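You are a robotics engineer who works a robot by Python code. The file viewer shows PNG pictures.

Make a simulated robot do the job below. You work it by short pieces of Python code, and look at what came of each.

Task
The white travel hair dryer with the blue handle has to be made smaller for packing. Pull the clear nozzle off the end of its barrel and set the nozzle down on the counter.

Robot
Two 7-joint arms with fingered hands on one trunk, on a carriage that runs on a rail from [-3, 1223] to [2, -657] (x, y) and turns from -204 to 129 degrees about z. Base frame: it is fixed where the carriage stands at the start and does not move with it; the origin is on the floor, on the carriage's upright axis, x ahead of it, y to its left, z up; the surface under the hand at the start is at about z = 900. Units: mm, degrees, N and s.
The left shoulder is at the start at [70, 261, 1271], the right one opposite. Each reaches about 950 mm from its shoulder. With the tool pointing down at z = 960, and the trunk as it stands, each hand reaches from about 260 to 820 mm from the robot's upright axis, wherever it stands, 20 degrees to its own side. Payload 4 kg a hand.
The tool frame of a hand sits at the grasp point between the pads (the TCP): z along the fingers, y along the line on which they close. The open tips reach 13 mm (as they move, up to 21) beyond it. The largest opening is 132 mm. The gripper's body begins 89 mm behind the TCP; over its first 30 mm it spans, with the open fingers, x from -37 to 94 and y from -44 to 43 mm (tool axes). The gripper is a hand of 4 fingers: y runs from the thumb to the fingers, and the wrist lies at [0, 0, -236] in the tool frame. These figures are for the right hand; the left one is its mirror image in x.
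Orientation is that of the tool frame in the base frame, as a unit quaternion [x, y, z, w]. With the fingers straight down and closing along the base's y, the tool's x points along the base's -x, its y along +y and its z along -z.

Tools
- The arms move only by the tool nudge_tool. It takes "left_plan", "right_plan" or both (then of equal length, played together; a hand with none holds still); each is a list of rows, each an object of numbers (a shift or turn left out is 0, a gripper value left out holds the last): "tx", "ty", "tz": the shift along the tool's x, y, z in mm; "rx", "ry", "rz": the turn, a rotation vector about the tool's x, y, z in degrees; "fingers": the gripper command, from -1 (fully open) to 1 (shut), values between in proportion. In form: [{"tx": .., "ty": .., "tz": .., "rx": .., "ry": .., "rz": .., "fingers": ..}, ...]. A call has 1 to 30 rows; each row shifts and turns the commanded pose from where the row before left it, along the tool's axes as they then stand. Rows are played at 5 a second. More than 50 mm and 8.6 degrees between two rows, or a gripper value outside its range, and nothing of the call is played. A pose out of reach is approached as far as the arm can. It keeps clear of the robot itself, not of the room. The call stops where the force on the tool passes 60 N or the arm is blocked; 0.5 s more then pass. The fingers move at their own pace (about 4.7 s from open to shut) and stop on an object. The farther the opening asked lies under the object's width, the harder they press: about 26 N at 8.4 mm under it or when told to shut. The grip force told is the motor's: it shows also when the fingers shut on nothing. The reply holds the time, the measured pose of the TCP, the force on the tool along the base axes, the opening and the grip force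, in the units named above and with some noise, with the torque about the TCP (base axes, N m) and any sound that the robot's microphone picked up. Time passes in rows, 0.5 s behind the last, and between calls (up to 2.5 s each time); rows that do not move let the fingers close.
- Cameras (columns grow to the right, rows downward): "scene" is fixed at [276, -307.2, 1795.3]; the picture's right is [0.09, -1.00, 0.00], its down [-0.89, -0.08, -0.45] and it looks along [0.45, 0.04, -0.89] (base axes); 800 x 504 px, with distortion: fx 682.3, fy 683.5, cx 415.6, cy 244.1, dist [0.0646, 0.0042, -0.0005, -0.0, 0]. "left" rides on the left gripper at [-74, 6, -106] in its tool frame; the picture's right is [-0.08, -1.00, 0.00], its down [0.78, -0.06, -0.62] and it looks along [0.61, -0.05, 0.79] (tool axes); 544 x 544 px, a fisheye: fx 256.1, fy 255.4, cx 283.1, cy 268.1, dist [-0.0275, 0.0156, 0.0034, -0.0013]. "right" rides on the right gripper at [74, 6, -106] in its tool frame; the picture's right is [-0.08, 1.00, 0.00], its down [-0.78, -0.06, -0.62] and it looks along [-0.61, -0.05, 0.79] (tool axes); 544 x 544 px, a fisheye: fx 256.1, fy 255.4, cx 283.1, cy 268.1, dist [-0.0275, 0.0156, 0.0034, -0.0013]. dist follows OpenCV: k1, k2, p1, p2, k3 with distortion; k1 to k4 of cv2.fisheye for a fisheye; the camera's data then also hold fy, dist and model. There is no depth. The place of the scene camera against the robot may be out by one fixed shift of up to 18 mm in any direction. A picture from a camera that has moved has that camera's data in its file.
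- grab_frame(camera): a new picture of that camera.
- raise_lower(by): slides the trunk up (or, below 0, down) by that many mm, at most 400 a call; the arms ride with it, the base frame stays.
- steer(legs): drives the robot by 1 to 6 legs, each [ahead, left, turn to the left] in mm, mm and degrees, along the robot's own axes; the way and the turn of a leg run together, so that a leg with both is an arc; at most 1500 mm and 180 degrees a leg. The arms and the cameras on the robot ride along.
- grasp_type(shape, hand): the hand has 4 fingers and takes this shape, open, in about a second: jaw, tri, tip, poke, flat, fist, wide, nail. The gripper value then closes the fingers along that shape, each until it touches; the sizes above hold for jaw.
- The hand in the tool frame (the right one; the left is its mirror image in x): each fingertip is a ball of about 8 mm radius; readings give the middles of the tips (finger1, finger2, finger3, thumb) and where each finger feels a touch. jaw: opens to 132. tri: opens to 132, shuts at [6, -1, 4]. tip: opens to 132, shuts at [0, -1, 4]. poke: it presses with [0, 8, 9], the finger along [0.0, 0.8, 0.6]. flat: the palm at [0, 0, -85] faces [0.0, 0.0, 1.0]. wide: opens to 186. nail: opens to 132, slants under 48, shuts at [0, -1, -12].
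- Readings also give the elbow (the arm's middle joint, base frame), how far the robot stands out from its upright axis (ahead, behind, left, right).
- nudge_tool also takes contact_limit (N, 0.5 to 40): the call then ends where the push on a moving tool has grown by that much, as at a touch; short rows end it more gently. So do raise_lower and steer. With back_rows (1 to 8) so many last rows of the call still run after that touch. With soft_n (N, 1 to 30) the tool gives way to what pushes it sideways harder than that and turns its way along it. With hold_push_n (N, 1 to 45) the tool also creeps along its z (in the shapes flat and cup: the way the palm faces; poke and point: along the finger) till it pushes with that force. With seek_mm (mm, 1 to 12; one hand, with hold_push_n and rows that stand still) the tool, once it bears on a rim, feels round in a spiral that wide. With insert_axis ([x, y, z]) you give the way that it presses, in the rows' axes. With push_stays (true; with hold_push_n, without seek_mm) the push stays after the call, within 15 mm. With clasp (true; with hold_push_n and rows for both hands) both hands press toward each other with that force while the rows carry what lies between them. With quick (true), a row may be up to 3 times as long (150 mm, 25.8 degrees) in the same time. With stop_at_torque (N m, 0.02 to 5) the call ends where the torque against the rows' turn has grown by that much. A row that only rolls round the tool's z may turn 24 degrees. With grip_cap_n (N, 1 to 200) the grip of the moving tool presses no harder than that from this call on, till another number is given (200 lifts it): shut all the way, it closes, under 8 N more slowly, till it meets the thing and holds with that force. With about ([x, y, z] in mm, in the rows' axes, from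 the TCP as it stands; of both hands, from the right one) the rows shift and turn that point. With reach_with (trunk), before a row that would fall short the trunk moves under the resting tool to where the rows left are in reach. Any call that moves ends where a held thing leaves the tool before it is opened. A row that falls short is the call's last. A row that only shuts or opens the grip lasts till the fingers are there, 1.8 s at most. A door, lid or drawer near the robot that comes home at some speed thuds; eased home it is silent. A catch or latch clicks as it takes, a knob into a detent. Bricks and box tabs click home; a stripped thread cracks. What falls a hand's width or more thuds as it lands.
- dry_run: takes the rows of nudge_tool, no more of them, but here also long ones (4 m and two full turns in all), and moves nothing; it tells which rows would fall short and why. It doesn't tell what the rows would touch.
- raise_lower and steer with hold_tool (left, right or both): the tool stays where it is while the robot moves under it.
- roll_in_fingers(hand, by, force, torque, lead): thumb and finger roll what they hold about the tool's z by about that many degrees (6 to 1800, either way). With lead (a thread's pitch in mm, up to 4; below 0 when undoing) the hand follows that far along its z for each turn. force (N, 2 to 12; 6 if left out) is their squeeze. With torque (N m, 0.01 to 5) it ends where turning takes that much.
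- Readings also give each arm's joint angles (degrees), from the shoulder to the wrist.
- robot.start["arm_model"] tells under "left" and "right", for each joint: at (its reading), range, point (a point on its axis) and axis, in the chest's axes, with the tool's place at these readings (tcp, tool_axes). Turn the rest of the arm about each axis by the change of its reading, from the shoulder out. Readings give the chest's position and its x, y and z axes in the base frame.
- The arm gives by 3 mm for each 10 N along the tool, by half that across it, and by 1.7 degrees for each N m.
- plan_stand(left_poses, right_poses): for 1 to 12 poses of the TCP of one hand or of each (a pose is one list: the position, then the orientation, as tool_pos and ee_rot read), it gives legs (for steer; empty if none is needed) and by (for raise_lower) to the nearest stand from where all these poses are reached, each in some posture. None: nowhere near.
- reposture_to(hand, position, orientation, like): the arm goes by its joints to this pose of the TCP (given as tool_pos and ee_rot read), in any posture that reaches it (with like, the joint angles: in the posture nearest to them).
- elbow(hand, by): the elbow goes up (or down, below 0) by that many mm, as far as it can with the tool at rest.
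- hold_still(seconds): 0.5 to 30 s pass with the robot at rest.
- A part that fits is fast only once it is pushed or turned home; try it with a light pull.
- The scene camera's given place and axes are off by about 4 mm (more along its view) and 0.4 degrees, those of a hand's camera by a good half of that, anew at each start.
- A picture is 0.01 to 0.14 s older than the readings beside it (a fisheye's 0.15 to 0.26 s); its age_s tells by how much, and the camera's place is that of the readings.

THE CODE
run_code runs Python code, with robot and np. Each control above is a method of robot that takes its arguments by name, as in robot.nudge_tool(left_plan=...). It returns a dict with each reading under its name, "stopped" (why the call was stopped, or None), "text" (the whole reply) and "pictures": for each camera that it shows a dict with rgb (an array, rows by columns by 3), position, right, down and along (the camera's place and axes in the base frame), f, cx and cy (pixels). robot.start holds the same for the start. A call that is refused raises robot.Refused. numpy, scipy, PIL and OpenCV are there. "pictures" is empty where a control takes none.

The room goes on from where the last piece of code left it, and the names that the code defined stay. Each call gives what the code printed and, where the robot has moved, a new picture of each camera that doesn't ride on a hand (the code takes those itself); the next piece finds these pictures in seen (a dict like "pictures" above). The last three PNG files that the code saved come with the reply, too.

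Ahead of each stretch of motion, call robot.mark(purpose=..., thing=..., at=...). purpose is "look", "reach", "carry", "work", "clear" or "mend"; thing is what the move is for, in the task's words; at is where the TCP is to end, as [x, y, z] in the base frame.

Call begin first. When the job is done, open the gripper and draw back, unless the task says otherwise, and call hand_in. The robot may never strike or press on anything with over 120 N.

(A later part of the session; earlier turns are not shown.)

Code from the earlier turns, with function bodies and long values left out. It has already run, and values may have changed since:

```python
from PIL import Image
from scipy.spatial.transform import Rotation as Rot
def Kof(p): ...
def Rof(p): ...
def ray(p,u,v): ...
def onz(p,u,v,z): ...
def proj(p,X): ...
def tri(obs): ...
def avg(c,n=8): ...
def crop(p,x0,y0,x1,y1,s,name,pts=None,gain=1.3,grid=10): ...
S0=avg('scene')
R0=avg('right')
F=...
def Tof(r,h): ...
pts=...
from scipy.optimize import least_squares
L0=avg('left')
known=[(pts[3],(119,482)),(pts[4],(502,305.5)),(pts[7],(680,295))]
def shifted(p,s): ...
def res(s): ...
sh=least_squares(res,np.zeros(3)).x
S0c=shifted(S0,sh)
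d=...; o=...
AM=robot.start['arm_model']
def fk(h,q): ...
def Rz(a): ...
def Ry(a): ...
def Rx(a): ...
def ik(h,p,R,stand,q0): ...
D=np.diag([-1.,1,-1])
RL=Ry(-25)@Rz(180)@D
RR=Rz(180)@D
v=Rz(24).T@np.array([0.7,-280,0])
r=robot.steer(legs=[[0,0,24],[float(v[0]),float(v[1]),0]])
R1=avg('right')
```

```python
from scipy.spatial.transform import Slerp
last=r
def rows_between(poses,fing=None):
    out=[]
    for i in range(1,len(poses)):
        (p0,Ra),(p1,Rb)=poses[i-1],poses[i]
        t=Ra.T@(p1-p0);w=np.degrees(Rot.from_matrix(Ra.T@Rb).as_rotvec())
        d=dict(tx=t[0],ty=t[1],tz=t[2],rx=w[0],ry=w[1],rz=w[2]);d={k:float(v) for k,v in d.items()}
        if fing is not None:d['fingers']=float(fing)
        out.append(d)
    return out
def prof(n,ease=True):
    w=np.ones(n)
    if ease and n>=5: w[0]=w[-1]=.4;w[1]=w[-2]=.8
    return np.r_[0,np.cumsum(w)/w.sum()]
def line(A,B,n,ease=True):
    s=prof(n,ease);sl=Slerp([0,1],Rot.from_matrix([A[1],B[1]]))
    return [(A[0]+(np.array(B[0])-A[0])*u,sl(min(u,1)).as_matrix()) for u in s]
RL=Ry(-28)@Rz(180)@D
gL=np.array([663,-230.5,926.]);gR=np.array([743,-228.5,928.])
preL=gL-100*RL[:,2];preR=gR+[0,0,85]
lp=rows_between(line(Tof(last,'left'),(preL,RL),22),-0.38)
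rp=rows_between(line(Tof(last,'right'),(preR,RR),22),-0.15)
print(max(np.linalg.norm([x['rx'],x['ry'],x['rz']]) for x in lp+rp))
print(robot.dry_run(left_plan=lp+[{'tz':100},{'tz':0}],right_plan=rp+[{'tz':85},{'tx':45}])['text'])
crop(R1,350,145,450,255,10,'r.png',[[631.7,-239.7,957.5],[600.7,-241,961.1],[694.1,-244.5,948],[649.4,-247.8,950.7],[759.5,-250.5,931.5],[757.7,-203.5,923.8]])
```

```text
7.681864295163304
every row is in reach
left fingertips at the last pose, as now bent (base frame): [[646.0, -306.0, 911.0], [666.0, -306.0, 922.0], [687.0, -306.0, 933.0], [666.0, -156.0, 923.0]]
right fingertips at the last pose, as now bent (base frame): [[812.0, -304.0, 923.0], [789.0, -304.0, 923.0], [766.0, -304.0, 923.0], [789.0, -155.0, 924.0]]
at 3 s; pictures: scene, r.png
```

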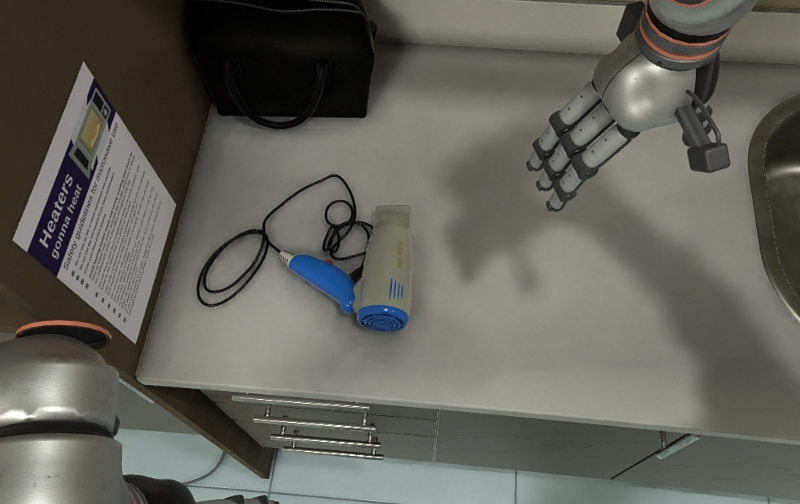

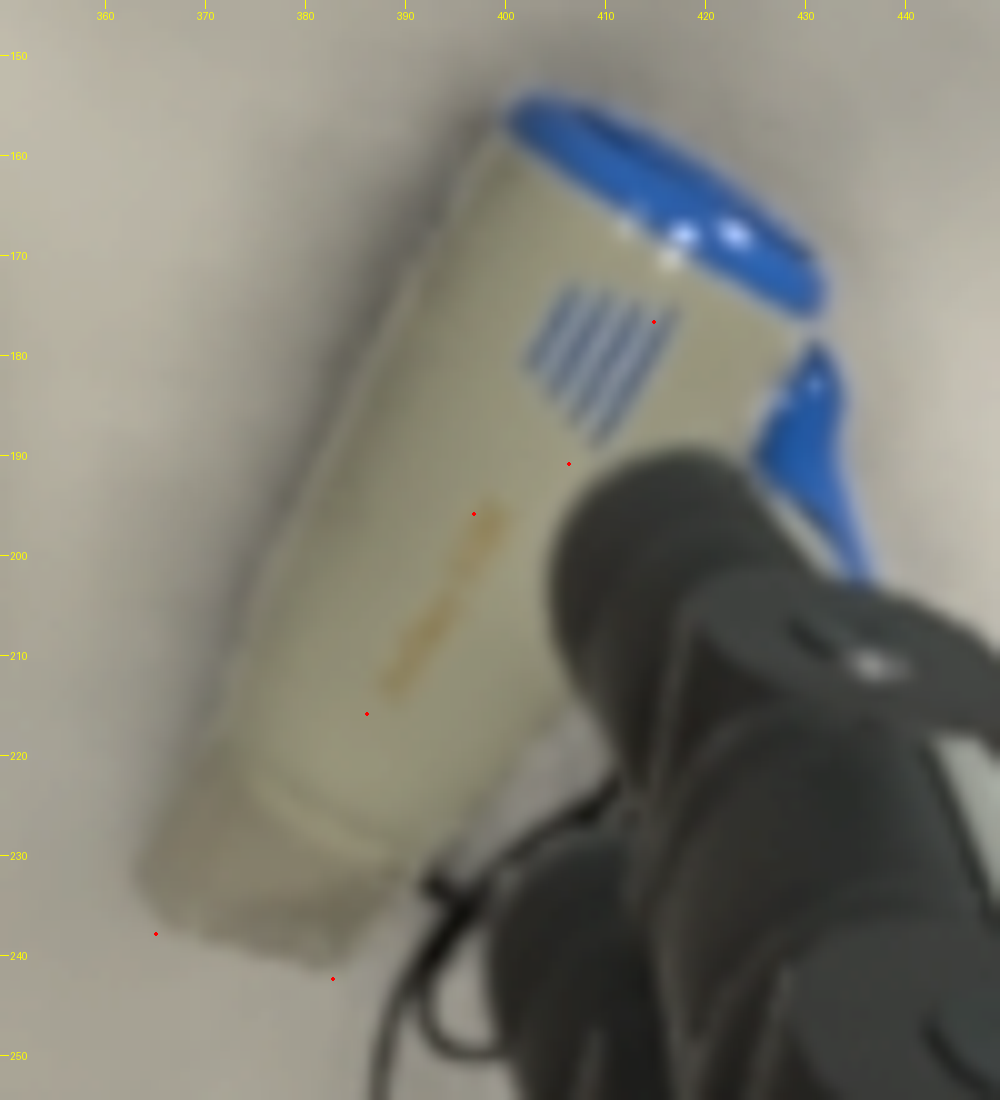

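```python
robot.mark(purpose="reach",thing="hair dryer barrel and clear nozzle",at=[float(x) for x in preR])
r=robot.grasp_type(shape='tip',hand='right');print(r['right_fingertips'],r['right_gripper_width'])
last=r
lp=rows_between(line(Tof(last,'left'),(preL,RL),22),-0.38)
rp=rows_between(line(Tof(last,'right'),(preR,RR),22),-0.15)
last=r=robot.nudge_tool(left_plan=lp,right_plan=rp);print(r['text'])
R2=avg('right');L2=avg('left');S2=shifted(avg('scene'),sh)
Image.fromarray(R2['rgb']).resize((1088,1088),Image.LANCZOS).save('r.png')
Image.fromarray(L2['rgb']).resize((1088,1088),Image.LANCZOS).save('l.png')
```

```text
[[22.8, 101.3, -11.5], [0.4, 74.3, 4.9], [-22.9, 100.8, -11.7], [0.4, -76.2, 4.1]] 132.1
t: 9.1
left_tool_pos: [616.7, -228.8, 1013.5]
left_ee_rot: [0.97, 0.003, 0.243, -0.001]
left_contact_force: [0.6, 0.5, 0.6]
left_wrist_torque: [0.01, 0.03, -0.02]
left_gripper_width: 90.1
left_grasp_force: 0.2
left_shape: jaw
left_fingertips: [[-23.1, 52.7, 5.5], [0.3, 53.0, 5.7], [23.8, 53.0, 6.0], [-0.5, -55.2, 4.1]]
left_joint angles: [80.2, -9.7, -80.1, 67.6, -125.5, 79.3, 142.8]
left_elbow: [324.8, 49.3, 1213.9]
right_tool_pos: [742.4, -227.7, 1013.9]
right_ee_rot: [1.0, 0.002, 0.0, 0.0]
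right_contact_force: [0.0, -0.1, 0.4]
right_wrist_torque: [0.04, 0.04, -0.02]
right_gripper_width: 76.5
right_grasp_force: 0.1
right_shape: tip
right_fingertips: [[23.1, 101.6, -9.7], [0.1, 46.3, 5.5], [-22.6, 101.5, -10.7], [-0.2, -47.8, 3.5]]
right_joint angles: [89.6, 29.8, -93.3, 53.4, -88.2, 87.0, -42.6]
right_elbow: [546.8, -495.9, 1268.1]
left joints allow a turn about the tool's z of: [320.0, -50.0]
right joints allow a turn about the tool's z of: [210.0, -130.0]
trunk travel left (down, up): [-749.0, 191.0]
robot x, y, heading: [-0.0, -282.2, 24.3]
stands out: [806.0, 350.0, 1614.0, 587.0]
chest position: [0.8, -278.1, 1271.0]
chest axes: [[0.913, 0.4079, 0.0], [-0.4079, 0.913, -0.0001], [-0.0001, 0.0001, 1.0]]
at 9 s; pictures: scene, r.png, l.png
```

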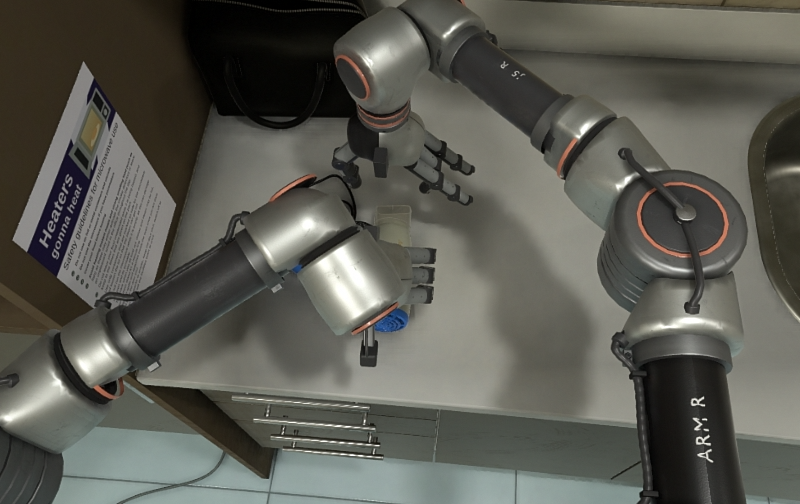

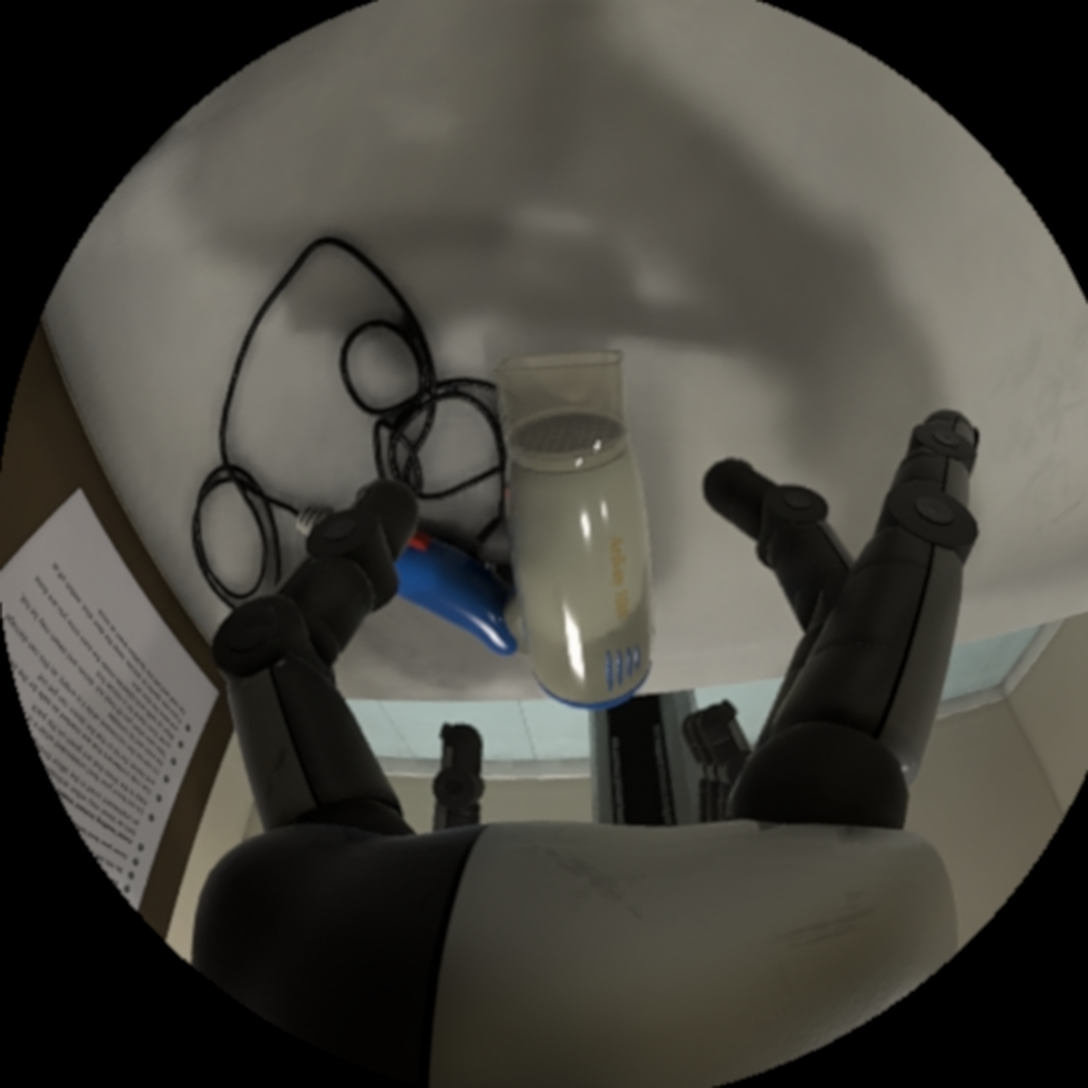

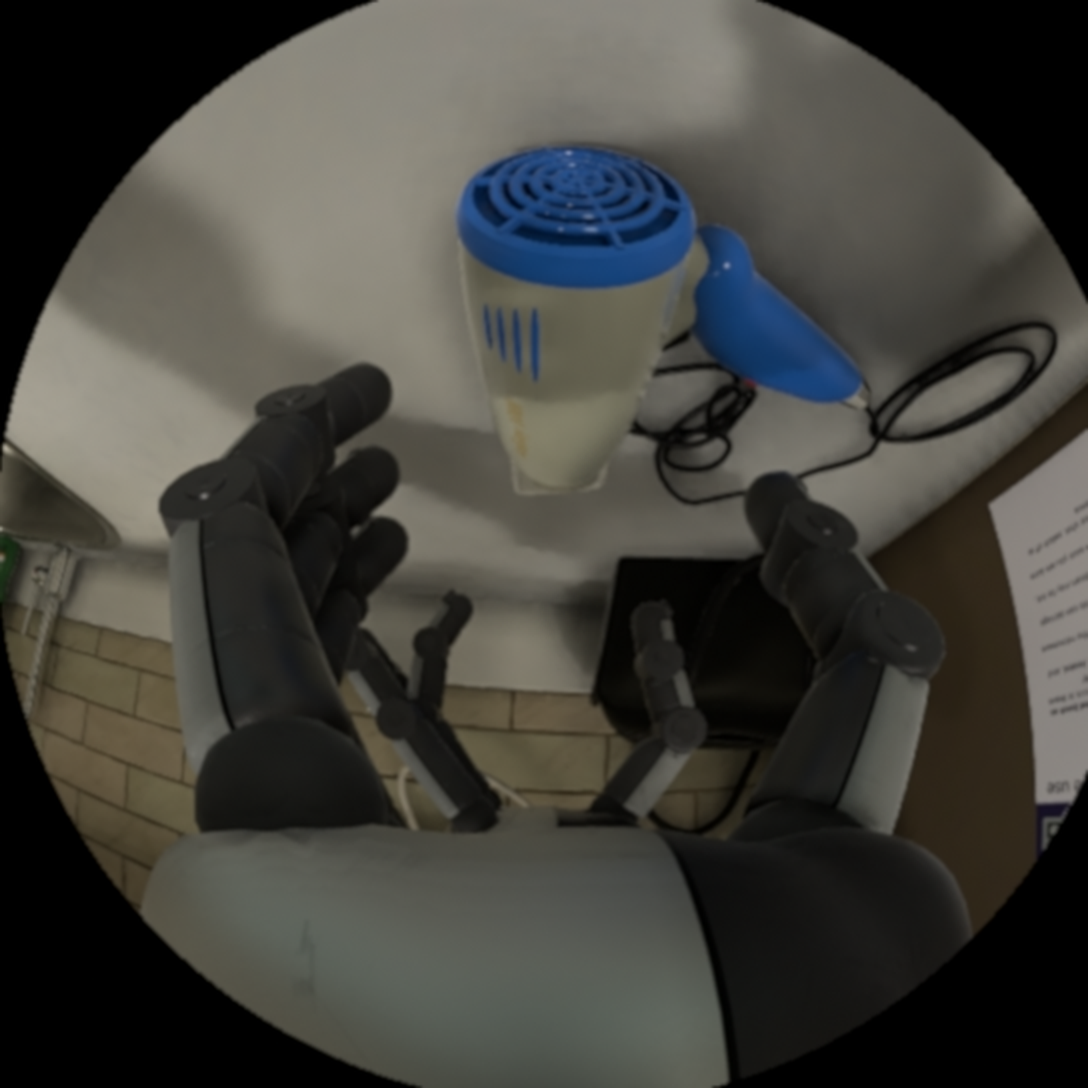

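```python
crop(R2,190,160,350,365,6,'r.png',gain=1.9)
crop(L2,215,60,405,260,6,'l.png',gain=1.7)
crop(R2,235,165,330,250,12,'r2.png',gain=2.1)
print(R2['position'],L2['position'])
```

```text
[ 816.6 -234.2 1120.9] [ 503.1 -235.1 1072.2]
at 9 s; pictures: r.png, l.png, r2.png
```

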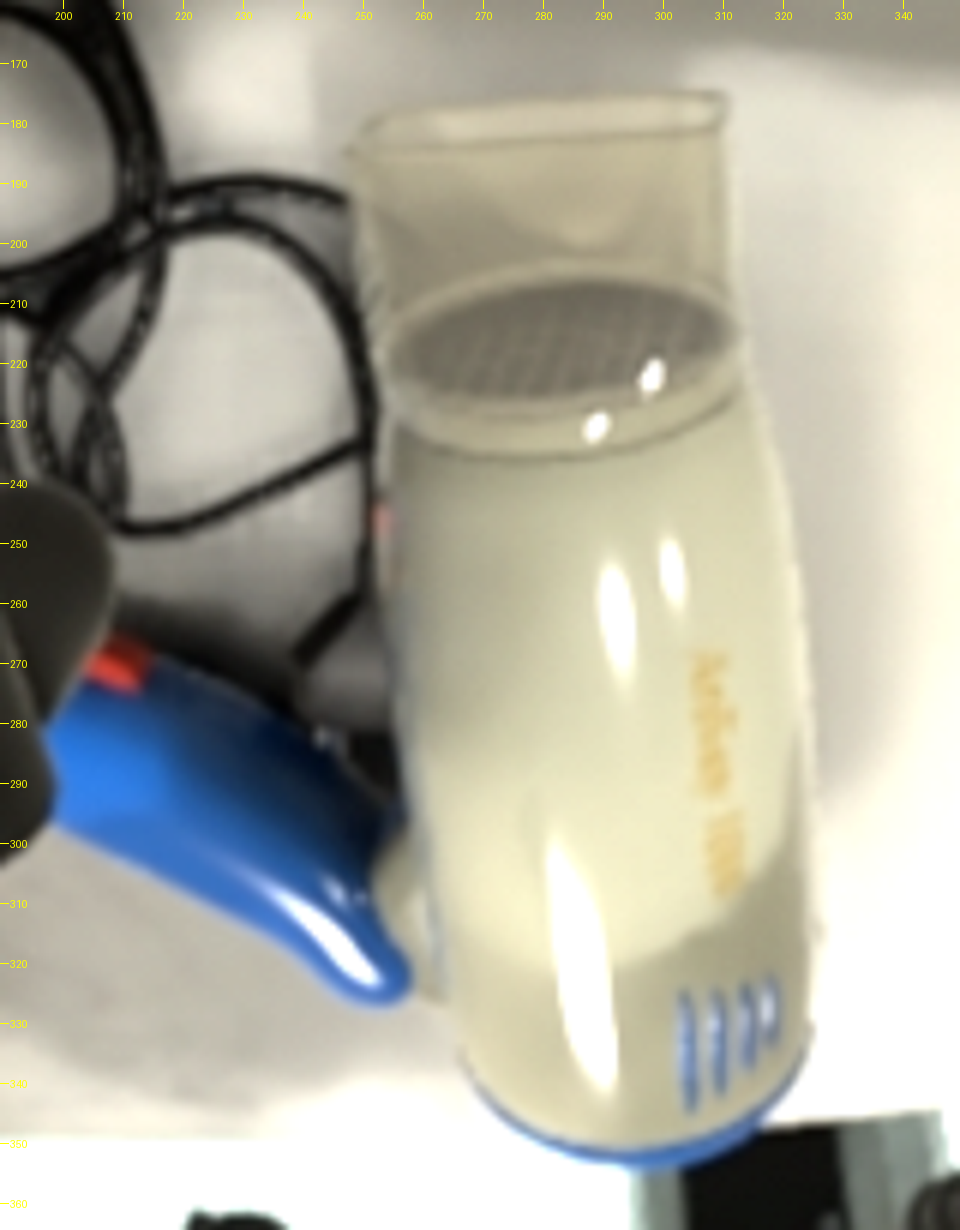

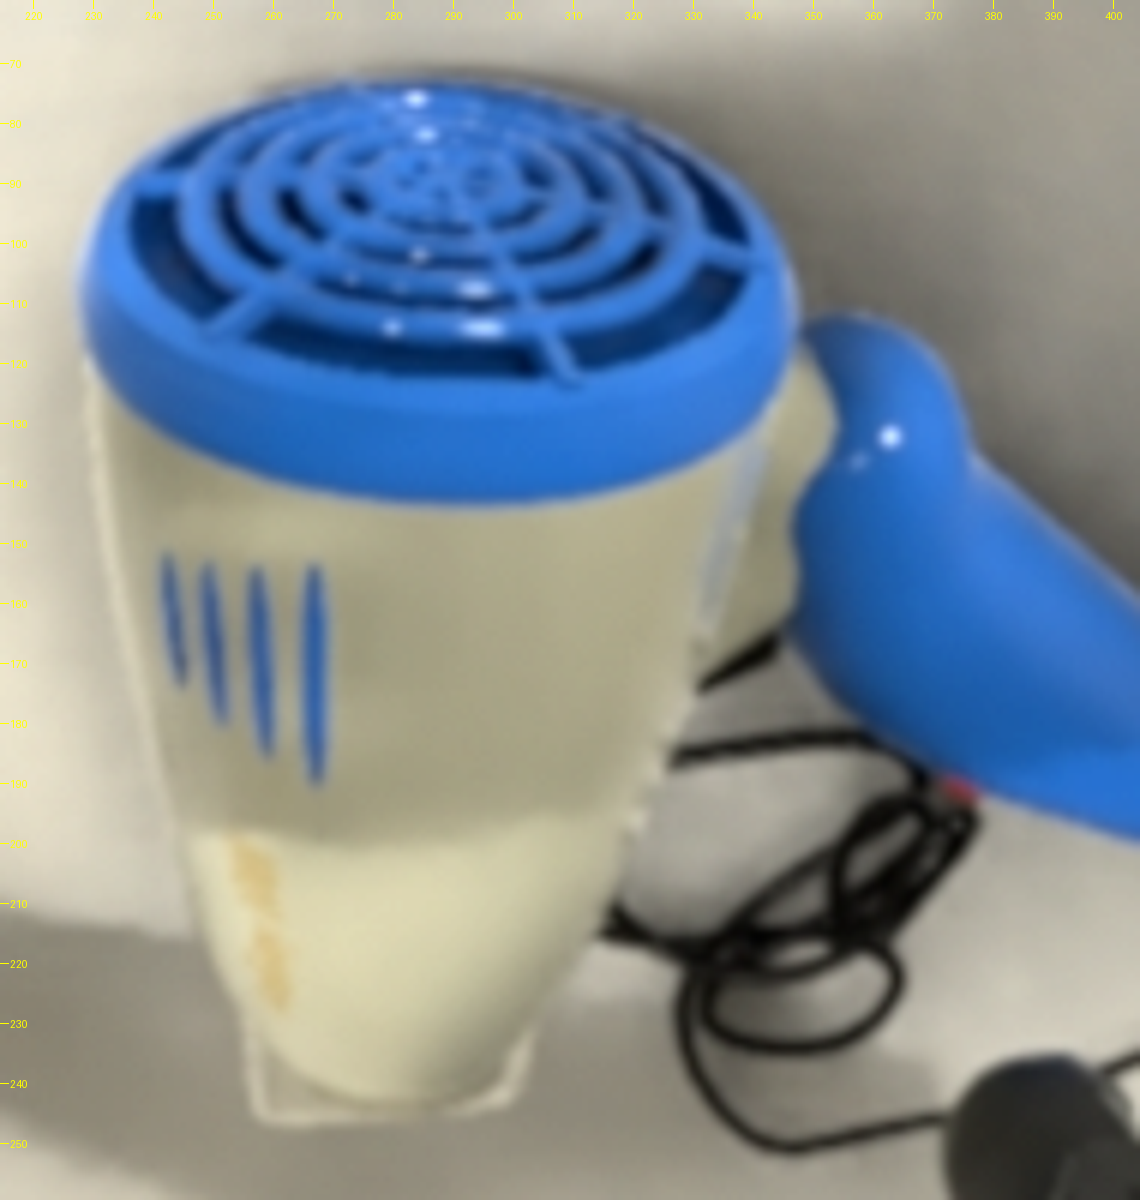

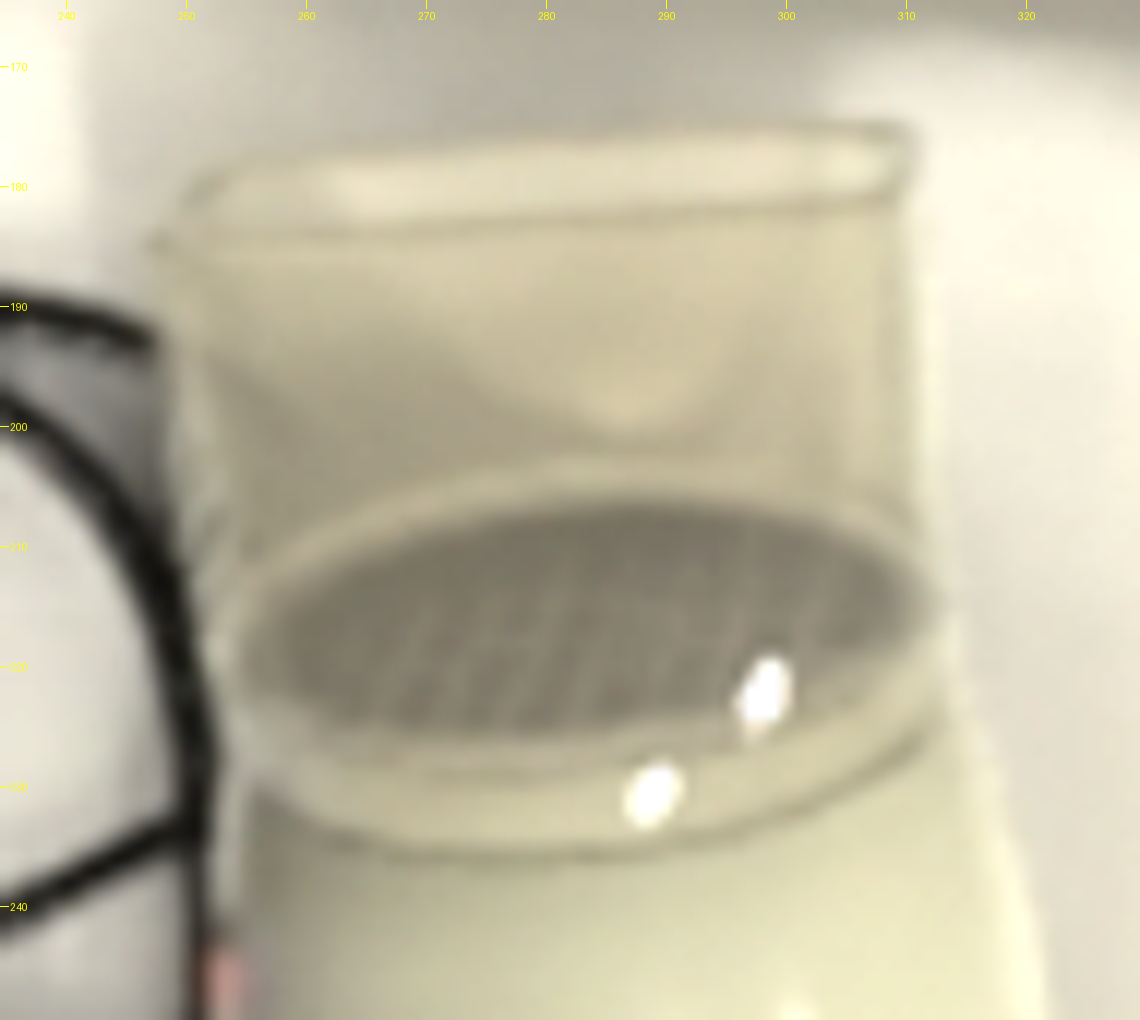

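```python
G={'stripe1 front':((303.7,324.5),(267.2,190.3)),'stripe1 rear':((304.7,345),(267,153)),'stripe4 front':((318,322.3),(244.5,174.3)),'stripe4 rear':((318.3,334),(242.3,151.5)),
'text front':((307.5,268),(261,228.5)),'text rear':((310.5,309.5),(256,199)),'noz R top':((308,181.7),(258,246.3)),'noz L top':((248.5,185),(299,243.5)),'switch':((209,271),(374.5,191)),
'cord apex':((163,120),(346,250.5)),'cord ring':((189,161.5),(346,234))}
for k,(a,b) in G.items(): print(k,tri([(R2,*a),(L2,*b)]))
# circles: rear cap seam, collar seam, grille
def circ(c,a,rad,n=720):
    u=np.cross(a,[0,0,1.]);u/=np.linalg.norm(u);v=np.cross(u,a);t=np.linspace(0,2*np.pi,n)
    return c+rad*(np.outer(np.cos(t),u)+np.outer(np.sin(t),v))
obs=[(0,L2,[(231,124),(240,132),(250,137),(262,141),(285,143.7),(305,143),(320,140),(335,134),(343,127)]),
(0,R2,[(270,341),(280,348),(295,351.3),(308,349),(318,342.5),(322,337)]),
(1,R2,[(257,231),(265,234.5),(278,235.8),(290,235),(300,232.7),(308,228.7),(311.5,226)]),
(2,R2,[(255,218),(260,213),(270,208.5),(285,205.8),(300,207.3),(308,211),(311,215),(305,219),(290,224.3),(275,226),(262,224)])]
def unpack(x):
    a=np.array([1,x[3],x[4]]);a/=np.linalg.norm(a);c=x[:3]
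    return a,[(c,x[5]),(c+a*x[6],x[7]),(c+a*x[8],x[9])]
top=[tri([(R2,*G[k][0]),(L2,*G[k][1])])[0] for k in ['noz R top','noz L top']]
def f(x):
    a,cs=unpack(x);o=[]
    for i,p,uv in obs:
        q=proj(p,circ(cs[i][0],a,cs[i][1],4000))
        o+=[np.min(np.linalg.norm(q-u,axis=1)) for u in np.array(uv,float)]
    o+=list(proj(R2,x[:3]+a*x[10])[0]-(279.3,179.6))
    o+=list(proj(L2,x[:3]-a*x[11])[0]-(289,89.3))
    o.append((x[:3]+a*x[10])[0]-np.mean(top,0)[0])
    o.append(proj(L2,circ(cs[1][0],a,cs[1][1]))[:,1].max()-243.5)
    return o
s=least_squares(f,[590,-232,928,0.02,-0.02,33,130,24,135,22,168,13],diff_step=None,x_scale=[1,1,1,.01,.01,1,1,1,1,1,1,1])
a,cs=unpack(s.x);print(a,cs,s.x[:3]+a*s.x[10],np.round(s.fun,1))
for n,uv in [('L660',(257,283)),('R660',(325,280)),('L680',(255,262)),('R680',(323,258)),('red',(252.5,246)),('nozL',(248.5,200)),('nozR',(312,196)),('crook',(257,297)),('handle',(240,283)),('handle2',(228,275))]:
    print(n,onz(R2,*uv,925).round(1))
```

```text
stripe1 front (array([ 625.4, -239.9,  965.7]), [0.2, 0.2])
stripe1 rear (array([ 592.7, -240.6,  967.3]), [0.4, 0.4])
stripe4 front (array([ 618.9, -254.7,  958.7]), [0.4, 0.4])
stripe4 rear (array([ 599.5, -255.3,  959. ]), [0.3, 0.3])
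text front (array([ 686.3, -244.7,  956. ]), [0.1, 0.1])
text rear (array([ 640.9, -247.2,  960.8]), [0.7, 0.7])
noz R top (array([ 753.5, -249. ,  937. ]), [0.8, 0.8])
noz L top (array([ 752.3, -203.3,  930.6]), [0.9, 0.9])
switch (array([ 662.2, -146.5,  920.6]), [0.6, 0.6])
cord apex (array([ 816.7, -127.6,  898.9]), [0.4, 0.4])
cord ring (array([ 771.9, -142.8,  898.8]), [2.2, 2.2])
[ 0.99733114  0.03746225 -0.06266716] [(array([ 582.15705211, -232.25516874,  934.23068582]), np.float64(34.782878545069444)), (array([ 714.65590877, -227.27818059,  925.90513843]), np.float64(26.329510706873585)), (array([ 721.03814386, -227.03844789,  925.50411156]), np.float64(22.764126552846893))] [ 752.48922545 -225.85706667  923.52788719] [ 0.7  0.5  0.3  0.4  0.3  0.5  0.7  0.2  0.2  0.4  0.1  0.2  0.3  0.5
  1.2  0.6  0.3  0.1  0.3  0.5  0.1  0.   1.4  0.1  0.2  0.4  1.1  1.
  1.3  0.6  0.8  0.5  0.4 -0.6 -0.3 -0.6 -0.  -0.4 -0.3]
L660 [ 646.1 -194.7  925. ]
R660 [ 644.9 -264.3  925. ]
L680 [ 672.9 -196.5  925. ]
R680 [ 672.9 -261.6  925. ]
red [ 691.3 -196.7  925. ]
nozL [ 737.1 -199.6  925. ]
nozR [ 736.7 -251.9  925. ]
crook [ 626.  -191.9  925. ]
handle [ 647.2 -177.   925. ]
handle2 [ 658.7 -166.6  925. ]
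at 9 s; pictures: none, as the robot has not moved
```

```python
def axes_world(h,q,r):
    m=AM[h];R=np.eye(3);t=np.zeros(3);o=[];B=np.array(r['chest axes']).T;c=np.array(r['chest position'])
    for i in range(7):
        p=np.array(m['point'][i]);ax=np.array(m['axis'][i]);ax/=np.linalg.norm(ax)
        o.append((B@(R@p+t)+c,B@R@ax))
        Ri=Rot.from_rotvec(ax*np.radians(q[i]-m['at'][i])).as_matrix();t=R@(p-Ri@p)+t;R=R@Ri
    return o
for h,uvs in [('left',[(295,191),(374,315)]),('right',[(352,76)])]:
    p,ax=axes_world(h,last[h+'_joint angles'],last)[5];print(h,p.round(),ax.round(2))
    for uv in uvs:
        o,d=ray(S2,*uv);s_=np.linalg.lstsq(np.c_[ax,-d],o-p,rcond=None)[0];print('  ',s_[0].round(),(p+ax*s_[0]).round(),np.linalg.norm(p+ax*s_[0]-o-d*s_[1]).round())
AX=np.array([0.9977,0.037,-0.056]);AX/=np.linalg.norm(AX);C0=np.array([582.2,-232.2,934.3])
def axis_at(x): return C0+AX*(x-C0[0])/AX[0]
RL=Rz(2.1)@Ry(-28)@Rz(180)@D
gL=axis_at(670)+[0,0,-1.5]-RL@np.array([0,-1,5])
RR=Rz(2.1)@Rx(-4)@Rz(180)@D
gR=axis_at(735)-RR@np.array([0,-1,4.5])
print(gL,gR,RR.round(2))
stand=(-278.5,24.1,1271)
for h,g,R_ in [('left',gL,RL),('right',gR,RR)]:
    q=ik(h,g,R_,stand,np.array(last[h+'_joint angles']))[0];p,ax=axes_world(h,q,last)[5];print(h,q,p.round(),ax.round(2))
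print(robot.dry_run(left_plan=rows_between(line(Tof(last,'left'),(gL,RL),4)),right_plan=rows_between(line(Tof(last,'right'),(gR,RR),4)))['text'])
```

```text
left [ 506. -229. 1223.] [0.7  0.61 0.37]
   99.0 [ 575. -168. 1260.] 1.0
   -33.0 [ 483. -249. 1210.] 0.0
right [ 743. -228. 1250.] [-0.74  0.67 -0.  ]
   36.0 [ 716. -203. 1250.] 4.0
[ 667.69086239 -230.02925529  932.28660325] [ 735.02505183 -227.21656751  930.28226869] [[ 1.    0.04  0.  ]
 [ 0.04 -1.   -0.07]
 [ 0.    0.07 -1.  ]]
left [  74.  -17.  -82.   47. -129.   68.  135.] [ 556. -233. 1140.] [0.6  0.73 0.33]
right [ 84.  26. -96.  50. -91.  82. -44.] [ 734. -206. 1172.] [-0.75  0.66 -0.04]
every row is in reach
left fingertips at the last pose, as now bent (base frame): [[652.0, -284.0, 917.0], [672.0, -283.0, 928.0], [692.0, -282.0, 939.0], [668.0, -175.0, 930.0]]
right fingertips at the last pose, as now bent (base frame): [[762.0, -327.0, 948.0], [738.0, -274.0, 929.0], [716.0, -329.0, 948.0], [735.0, -180.0, 924.0]]
at 9 s; pictures: scene
```

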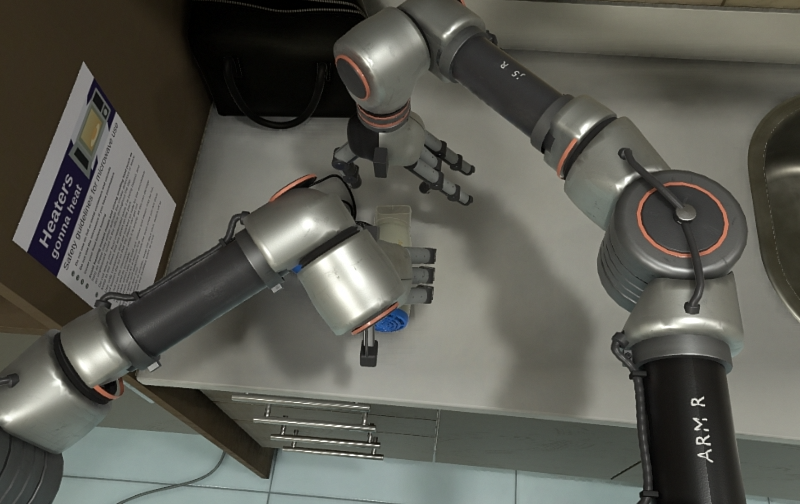

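```python
robot.mark(purpose="reach",thing="hair dryer barrel and clear nozzle",at=[float(x) for x in gR])
lp=rows_between(line(Tof(last,'left'),(gL,RL),12),-0.26)
rp=rows_between(line(Tof(last,'right'),(gR,RR),12),-0.03)
last=r=robot.nudge_tool(left_plan=lp,right_plan=rp,contact_limit=6);print(r['stopped']);print(r['text'])
R3=avg('right');L3=avg('left')
crop(R3,90,130,470,470,3,'r.png',gain=1.8,grid=20)
crop(L3,60,30,500,450,2,'l.png',gain=1.8,grid=20)
```

```text
None
t: 13.5
left_tool_pos: [667.5, -229.6, 933.6]
left_ee_rot: [0.97, 0.014, 0.241, -0.003]
left_contact_force: [0.6, -0.1, -1.1]
left_wrist_torque: [0.0, 0.0, 0.03]
left_gripper_width: 82.8
left_grasp_force: 0.1
left_shape: jaw
left_fingertips: [[-22.5, 49.9, 5.0], [0.2, 50.1, 4.8], [23.0, 49.9, 5.3], [0.0, -51.7, 5.2]]
left_joint angles: [74.1, -17.0, -81.7, 46.9, -129.1, 68.1, 134.6]
left_elbow: [321.5, -0.2, 1180.1]
right_tool_pos: [736.5, -227.8, 931.6]
right_ee_rot: [0.999, 0.014, 0.003, 0.036]
right_contact_force: [-0.1, -0.2, -0.7]
right_wrist_torque: [0.01, -0.04, -0.02]
right_gripper_width: 67.2
right_grasp_force: 0.0
right_shape: tip
right_fingertips: [[23.0, 102.0, -12.0], [-0.4, 40.1, 4.8], [-23.0, 100.8, -11.5], [0.6, -42.9, 3.5]]
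right_joint angles: [83.6, 26.6, -96.0, 50.3, -91.7, 82.4, -43.2]
right_elbow: [541.7, -475.7, 1230.0]
left joints allow a turn about the tool's z of: [310.0, -40.0]
right joints allow a turn about the tool's z of: [210.0, -120.0]
trunk travel left (down, up): [-749.0, 191.0]
robot x, y, heading: [-0.0, -282.2, 24.3]
stands out: [806.0, 350.0, 1614.0, 587.0]
chest position: [0.9, -278.4, 1271.0]
chest axes: [[0.913, 0.4079, 0.0001], [-0.4079, 0.913, 0.0002], [0.0, -0.0002, 1.0]]
at 14 s; pictures: scene, r.png, l.png
```

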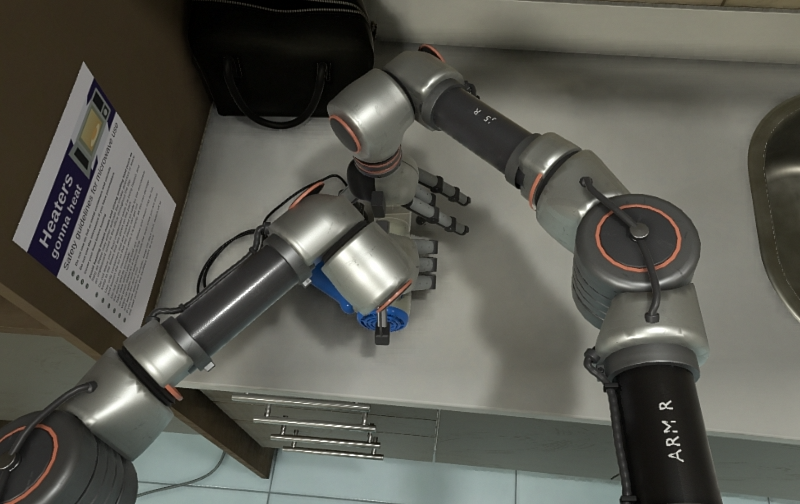

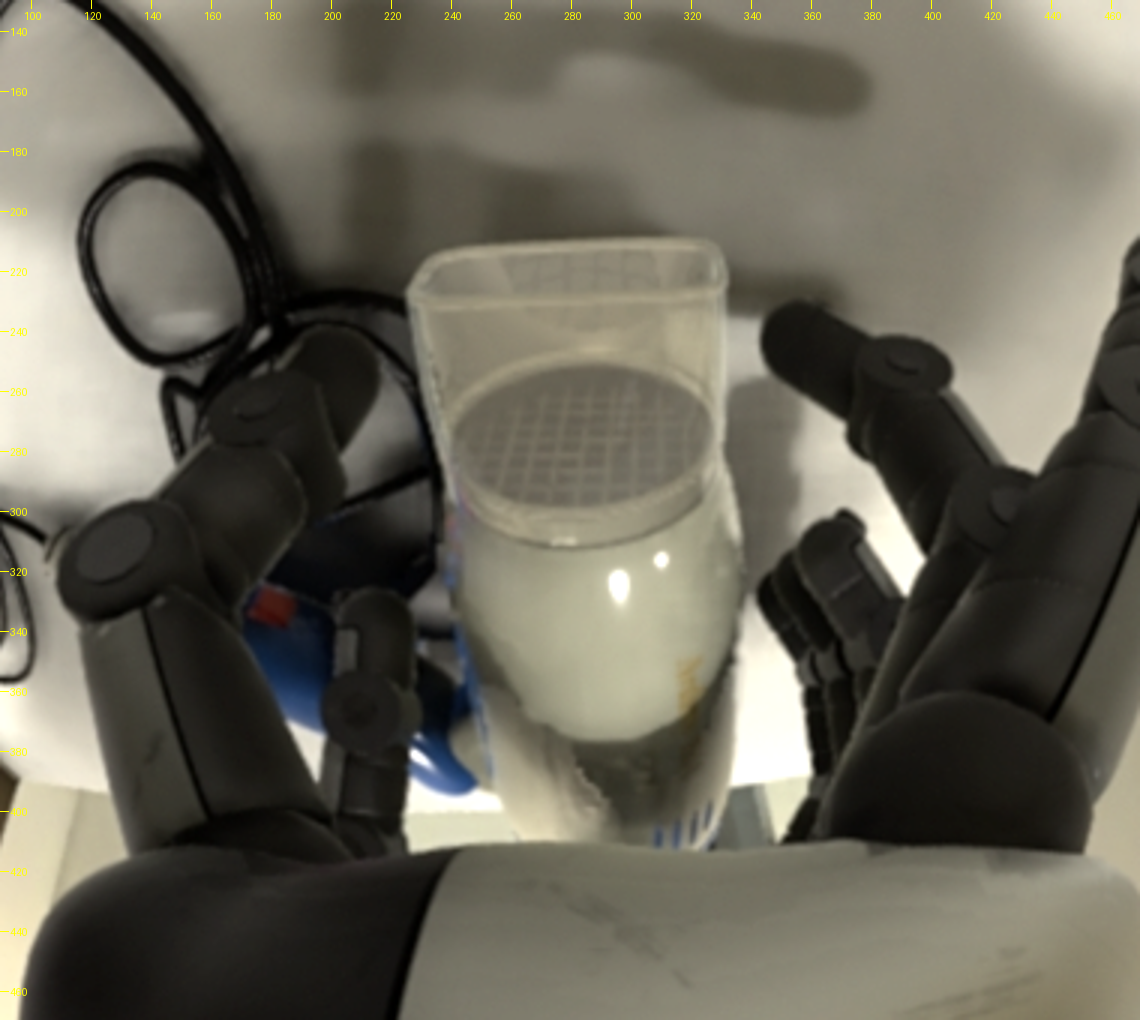

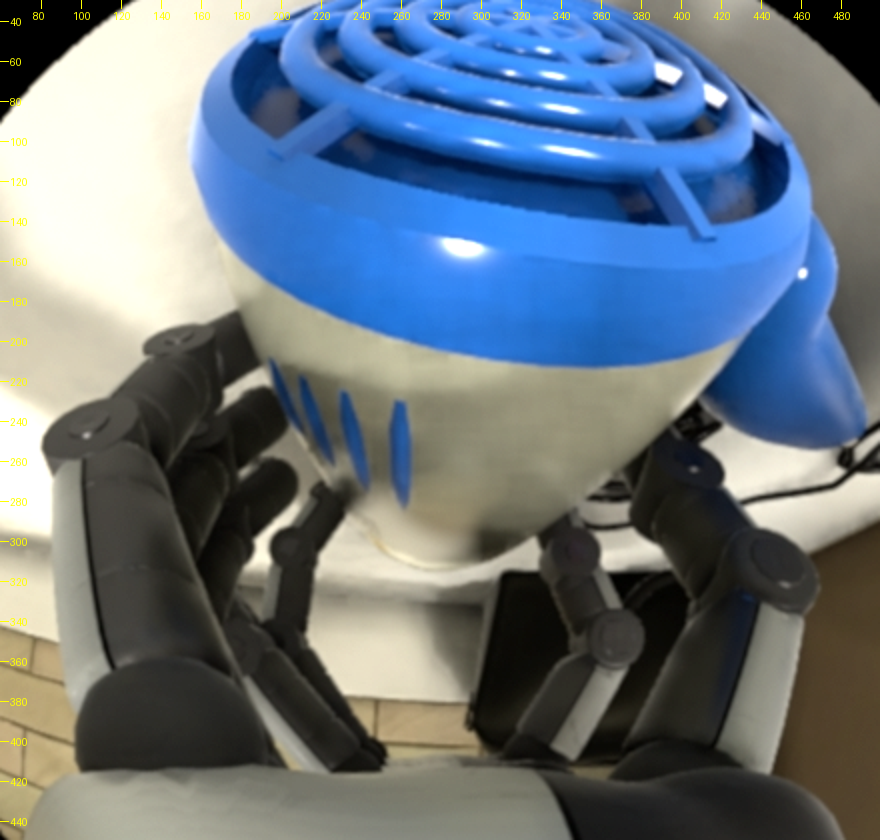

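```python
print('grille L',tri([(R2,254.8,218.5),(R3,241,280)]),'R',tri([(R2,311.3,214.5),(R3,327.5,272)]))
print('slot c',tri([(R2,279.3,179.6),(R3,279,220)]))
print('collar top',tri([(R2,278,235.8),(R3,280,312)]))
for h in ['left','right']:
    p,R_=Tof(last,h);print(h,[(p+R_@np.array(t)).round(1) for t in last[h+'_fingertips']])
pp=np.vstack([circ(cs[1][0],a,cs[1][1],40),circ(cs[2][0],a,cs[2][1],40),[[752.5,-225.9,923.5]]])
crop(R3,180,190,380,340,6,'r.png',pp,gain=1.8)
```

```text
grille L (array([ 722.9, -204.1,  932.3]), [0.2, 0.2]) R (array([ 723.7, -250.7,  932.8]), [0.5, 0.5])
slot c (array([ 752.6, -226.7,  924.1]), [0.4, 0.4])
collar top (array([ 716.4, -223.3,  952. ]), [0.5, 0.5])
left [array([ 651.4, -280. ,  918.7]), array([ 671.4, -279.6,  929.5]), array([ 691.7, -278.8,  939.7]), array([ 668.5, -177.9,  929. ])]
right [array([ 762.2, -328. ,  951. ]), array([ 737.2, -268.1,  929.7]), array([ 716.2, -328.1,  950.2]), array([ 735.9, -185.3,  925. ])]
at 14 s; pictures: r.png
```

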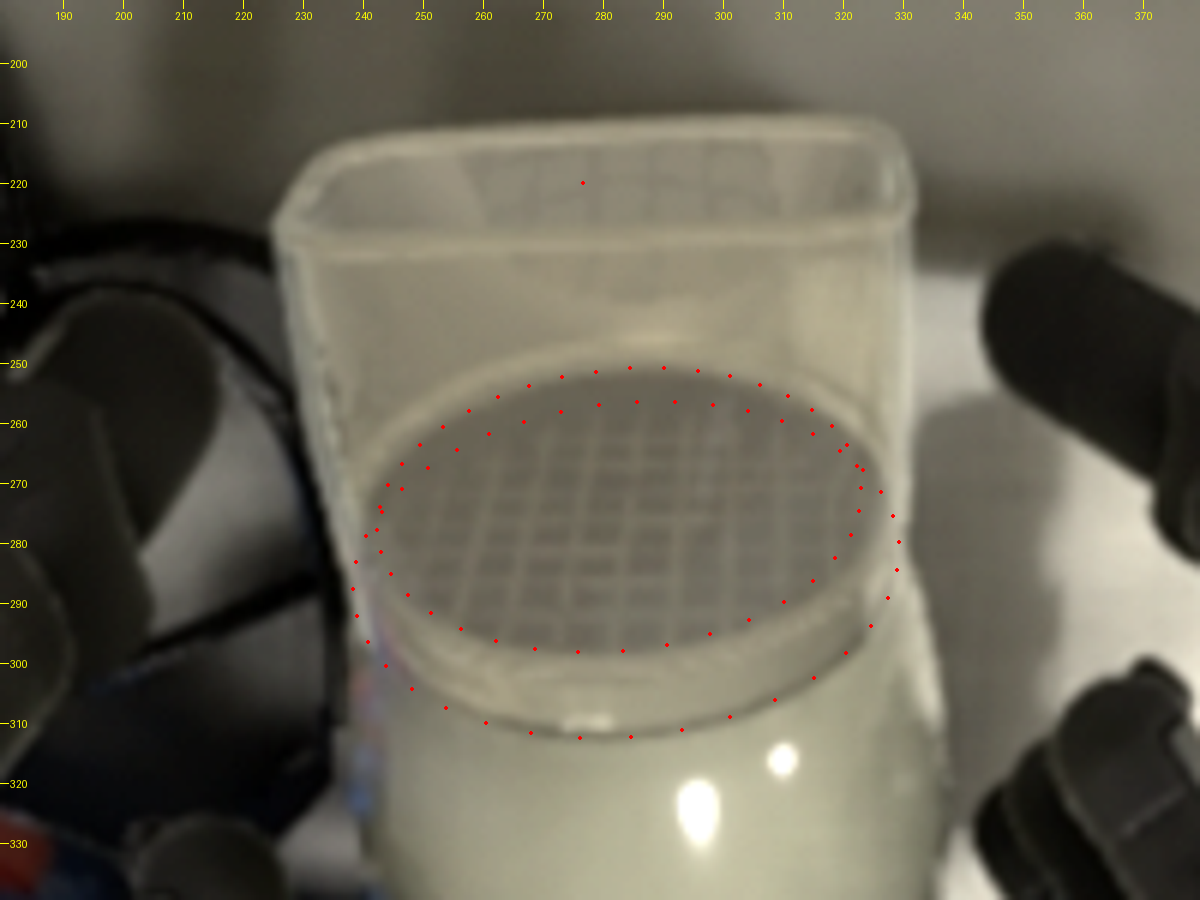

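```python
robot.mark(purpose="reach",thing="hair dryer barrel and clear nozzle",at=[736,-227.5,929])
lp=[{'tz':1.5,'fingers':1}]+[{'fingers':1}]*7
rp=[{'tz':1.5},{'tz':1.0}]+[{'fingers':1}]*6
last=r=robot.nudge_tool(left_plan=lp,right_plan=rp);print(r['stopped']);print(r['text'])
R4=avg('right');L4=avg('left')
crop(R4,90,130,470,470,3,'r.png',gain=1.8,grid=20)
crop(L4,60,30,500,450,2,'l.png',gain=1.8,grid=20)
```

```text
None
t: 16.8
left_tool_pos: [668.8, -229.7, 931.4]
left_ee_rot: [0.97, 0.014, 0.243, -0.002]
left_contact_force: [0.4, -1.1, 0.0]
left_mean force: [0.98, -0.24, -0.09]
left_wrist_torque: [-0.02, -0.09, -0.08]
left_gripper_width: 50.6
left_grasp_force: 26.2
left_shape: jaw
left_fingertips: [[-22.6, 29.4, 5.2], [-0.2, 32.7, 4.3], [22.5, 32.0, 4.9], [-0.2, -36.2, 3.2]]
left_touch: [[-22.2, 25.3, 3.4], [1.2, 28.0, 3.3], [21.0, 27.7, 6.9], [-0.1, -30.1, 3.0]]
left_joint angles: [73.9, -17.1, -81.7, 46.6, -129.2, 67.7, 134.4]
left_elbow: [321.3, -2.7, 1179.8]
right_tool_pos: [736.9, -228.9, 928.6]
right_ee_rot: [0.999, 0.015, 0.003, 0.036]
right_contact_force: [-0.7, 0.1, -0.9]
right_mean force: [-0.72, 0.33, 0.32]
right_wrist_torque: [-0.01, 0.02, 0.01]
right_gripper_width: 46.1
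right_grasp_force: 25.6
right_shape: tip
right_fingertips: [[23.4, 78.7, 3.0], [-0.4, 28.5, 5.3], [-22.3, 78.8, 3.1], [-0.5, -32.9, 2.7]]
right_touch: [-, [0.1, 25.3, 4.0], -, [0.4, -27.1, 2.5]]
right_joint angles: [83.4, 26.5, -96.1, 50.2, -91.8, 82.2, -43.3]
right_elbow: [543.5, -475.7, 1228.7]
left joints allow a turn about the tool's z of: [310.0, -40.0]
right joints allow a turn about the tool's z of: [210.0, -120.0]
trunk travel left (down, up): [-749.0, 191.0]
robot x, y, heading: [-0.0, -282.2, 24.3]
stands out: [806.0, 350.0, 1614.0, 587.0]
chest position: [1.1, -278.1, 1271.0]
chest axes: [[0.913, 0.4079, -0.0002], [-0.4079, 0.913, 0.0], [0.0002, 0.0001, 1.0]]
at 17 s; pictures: scene, r.png, l.png
```

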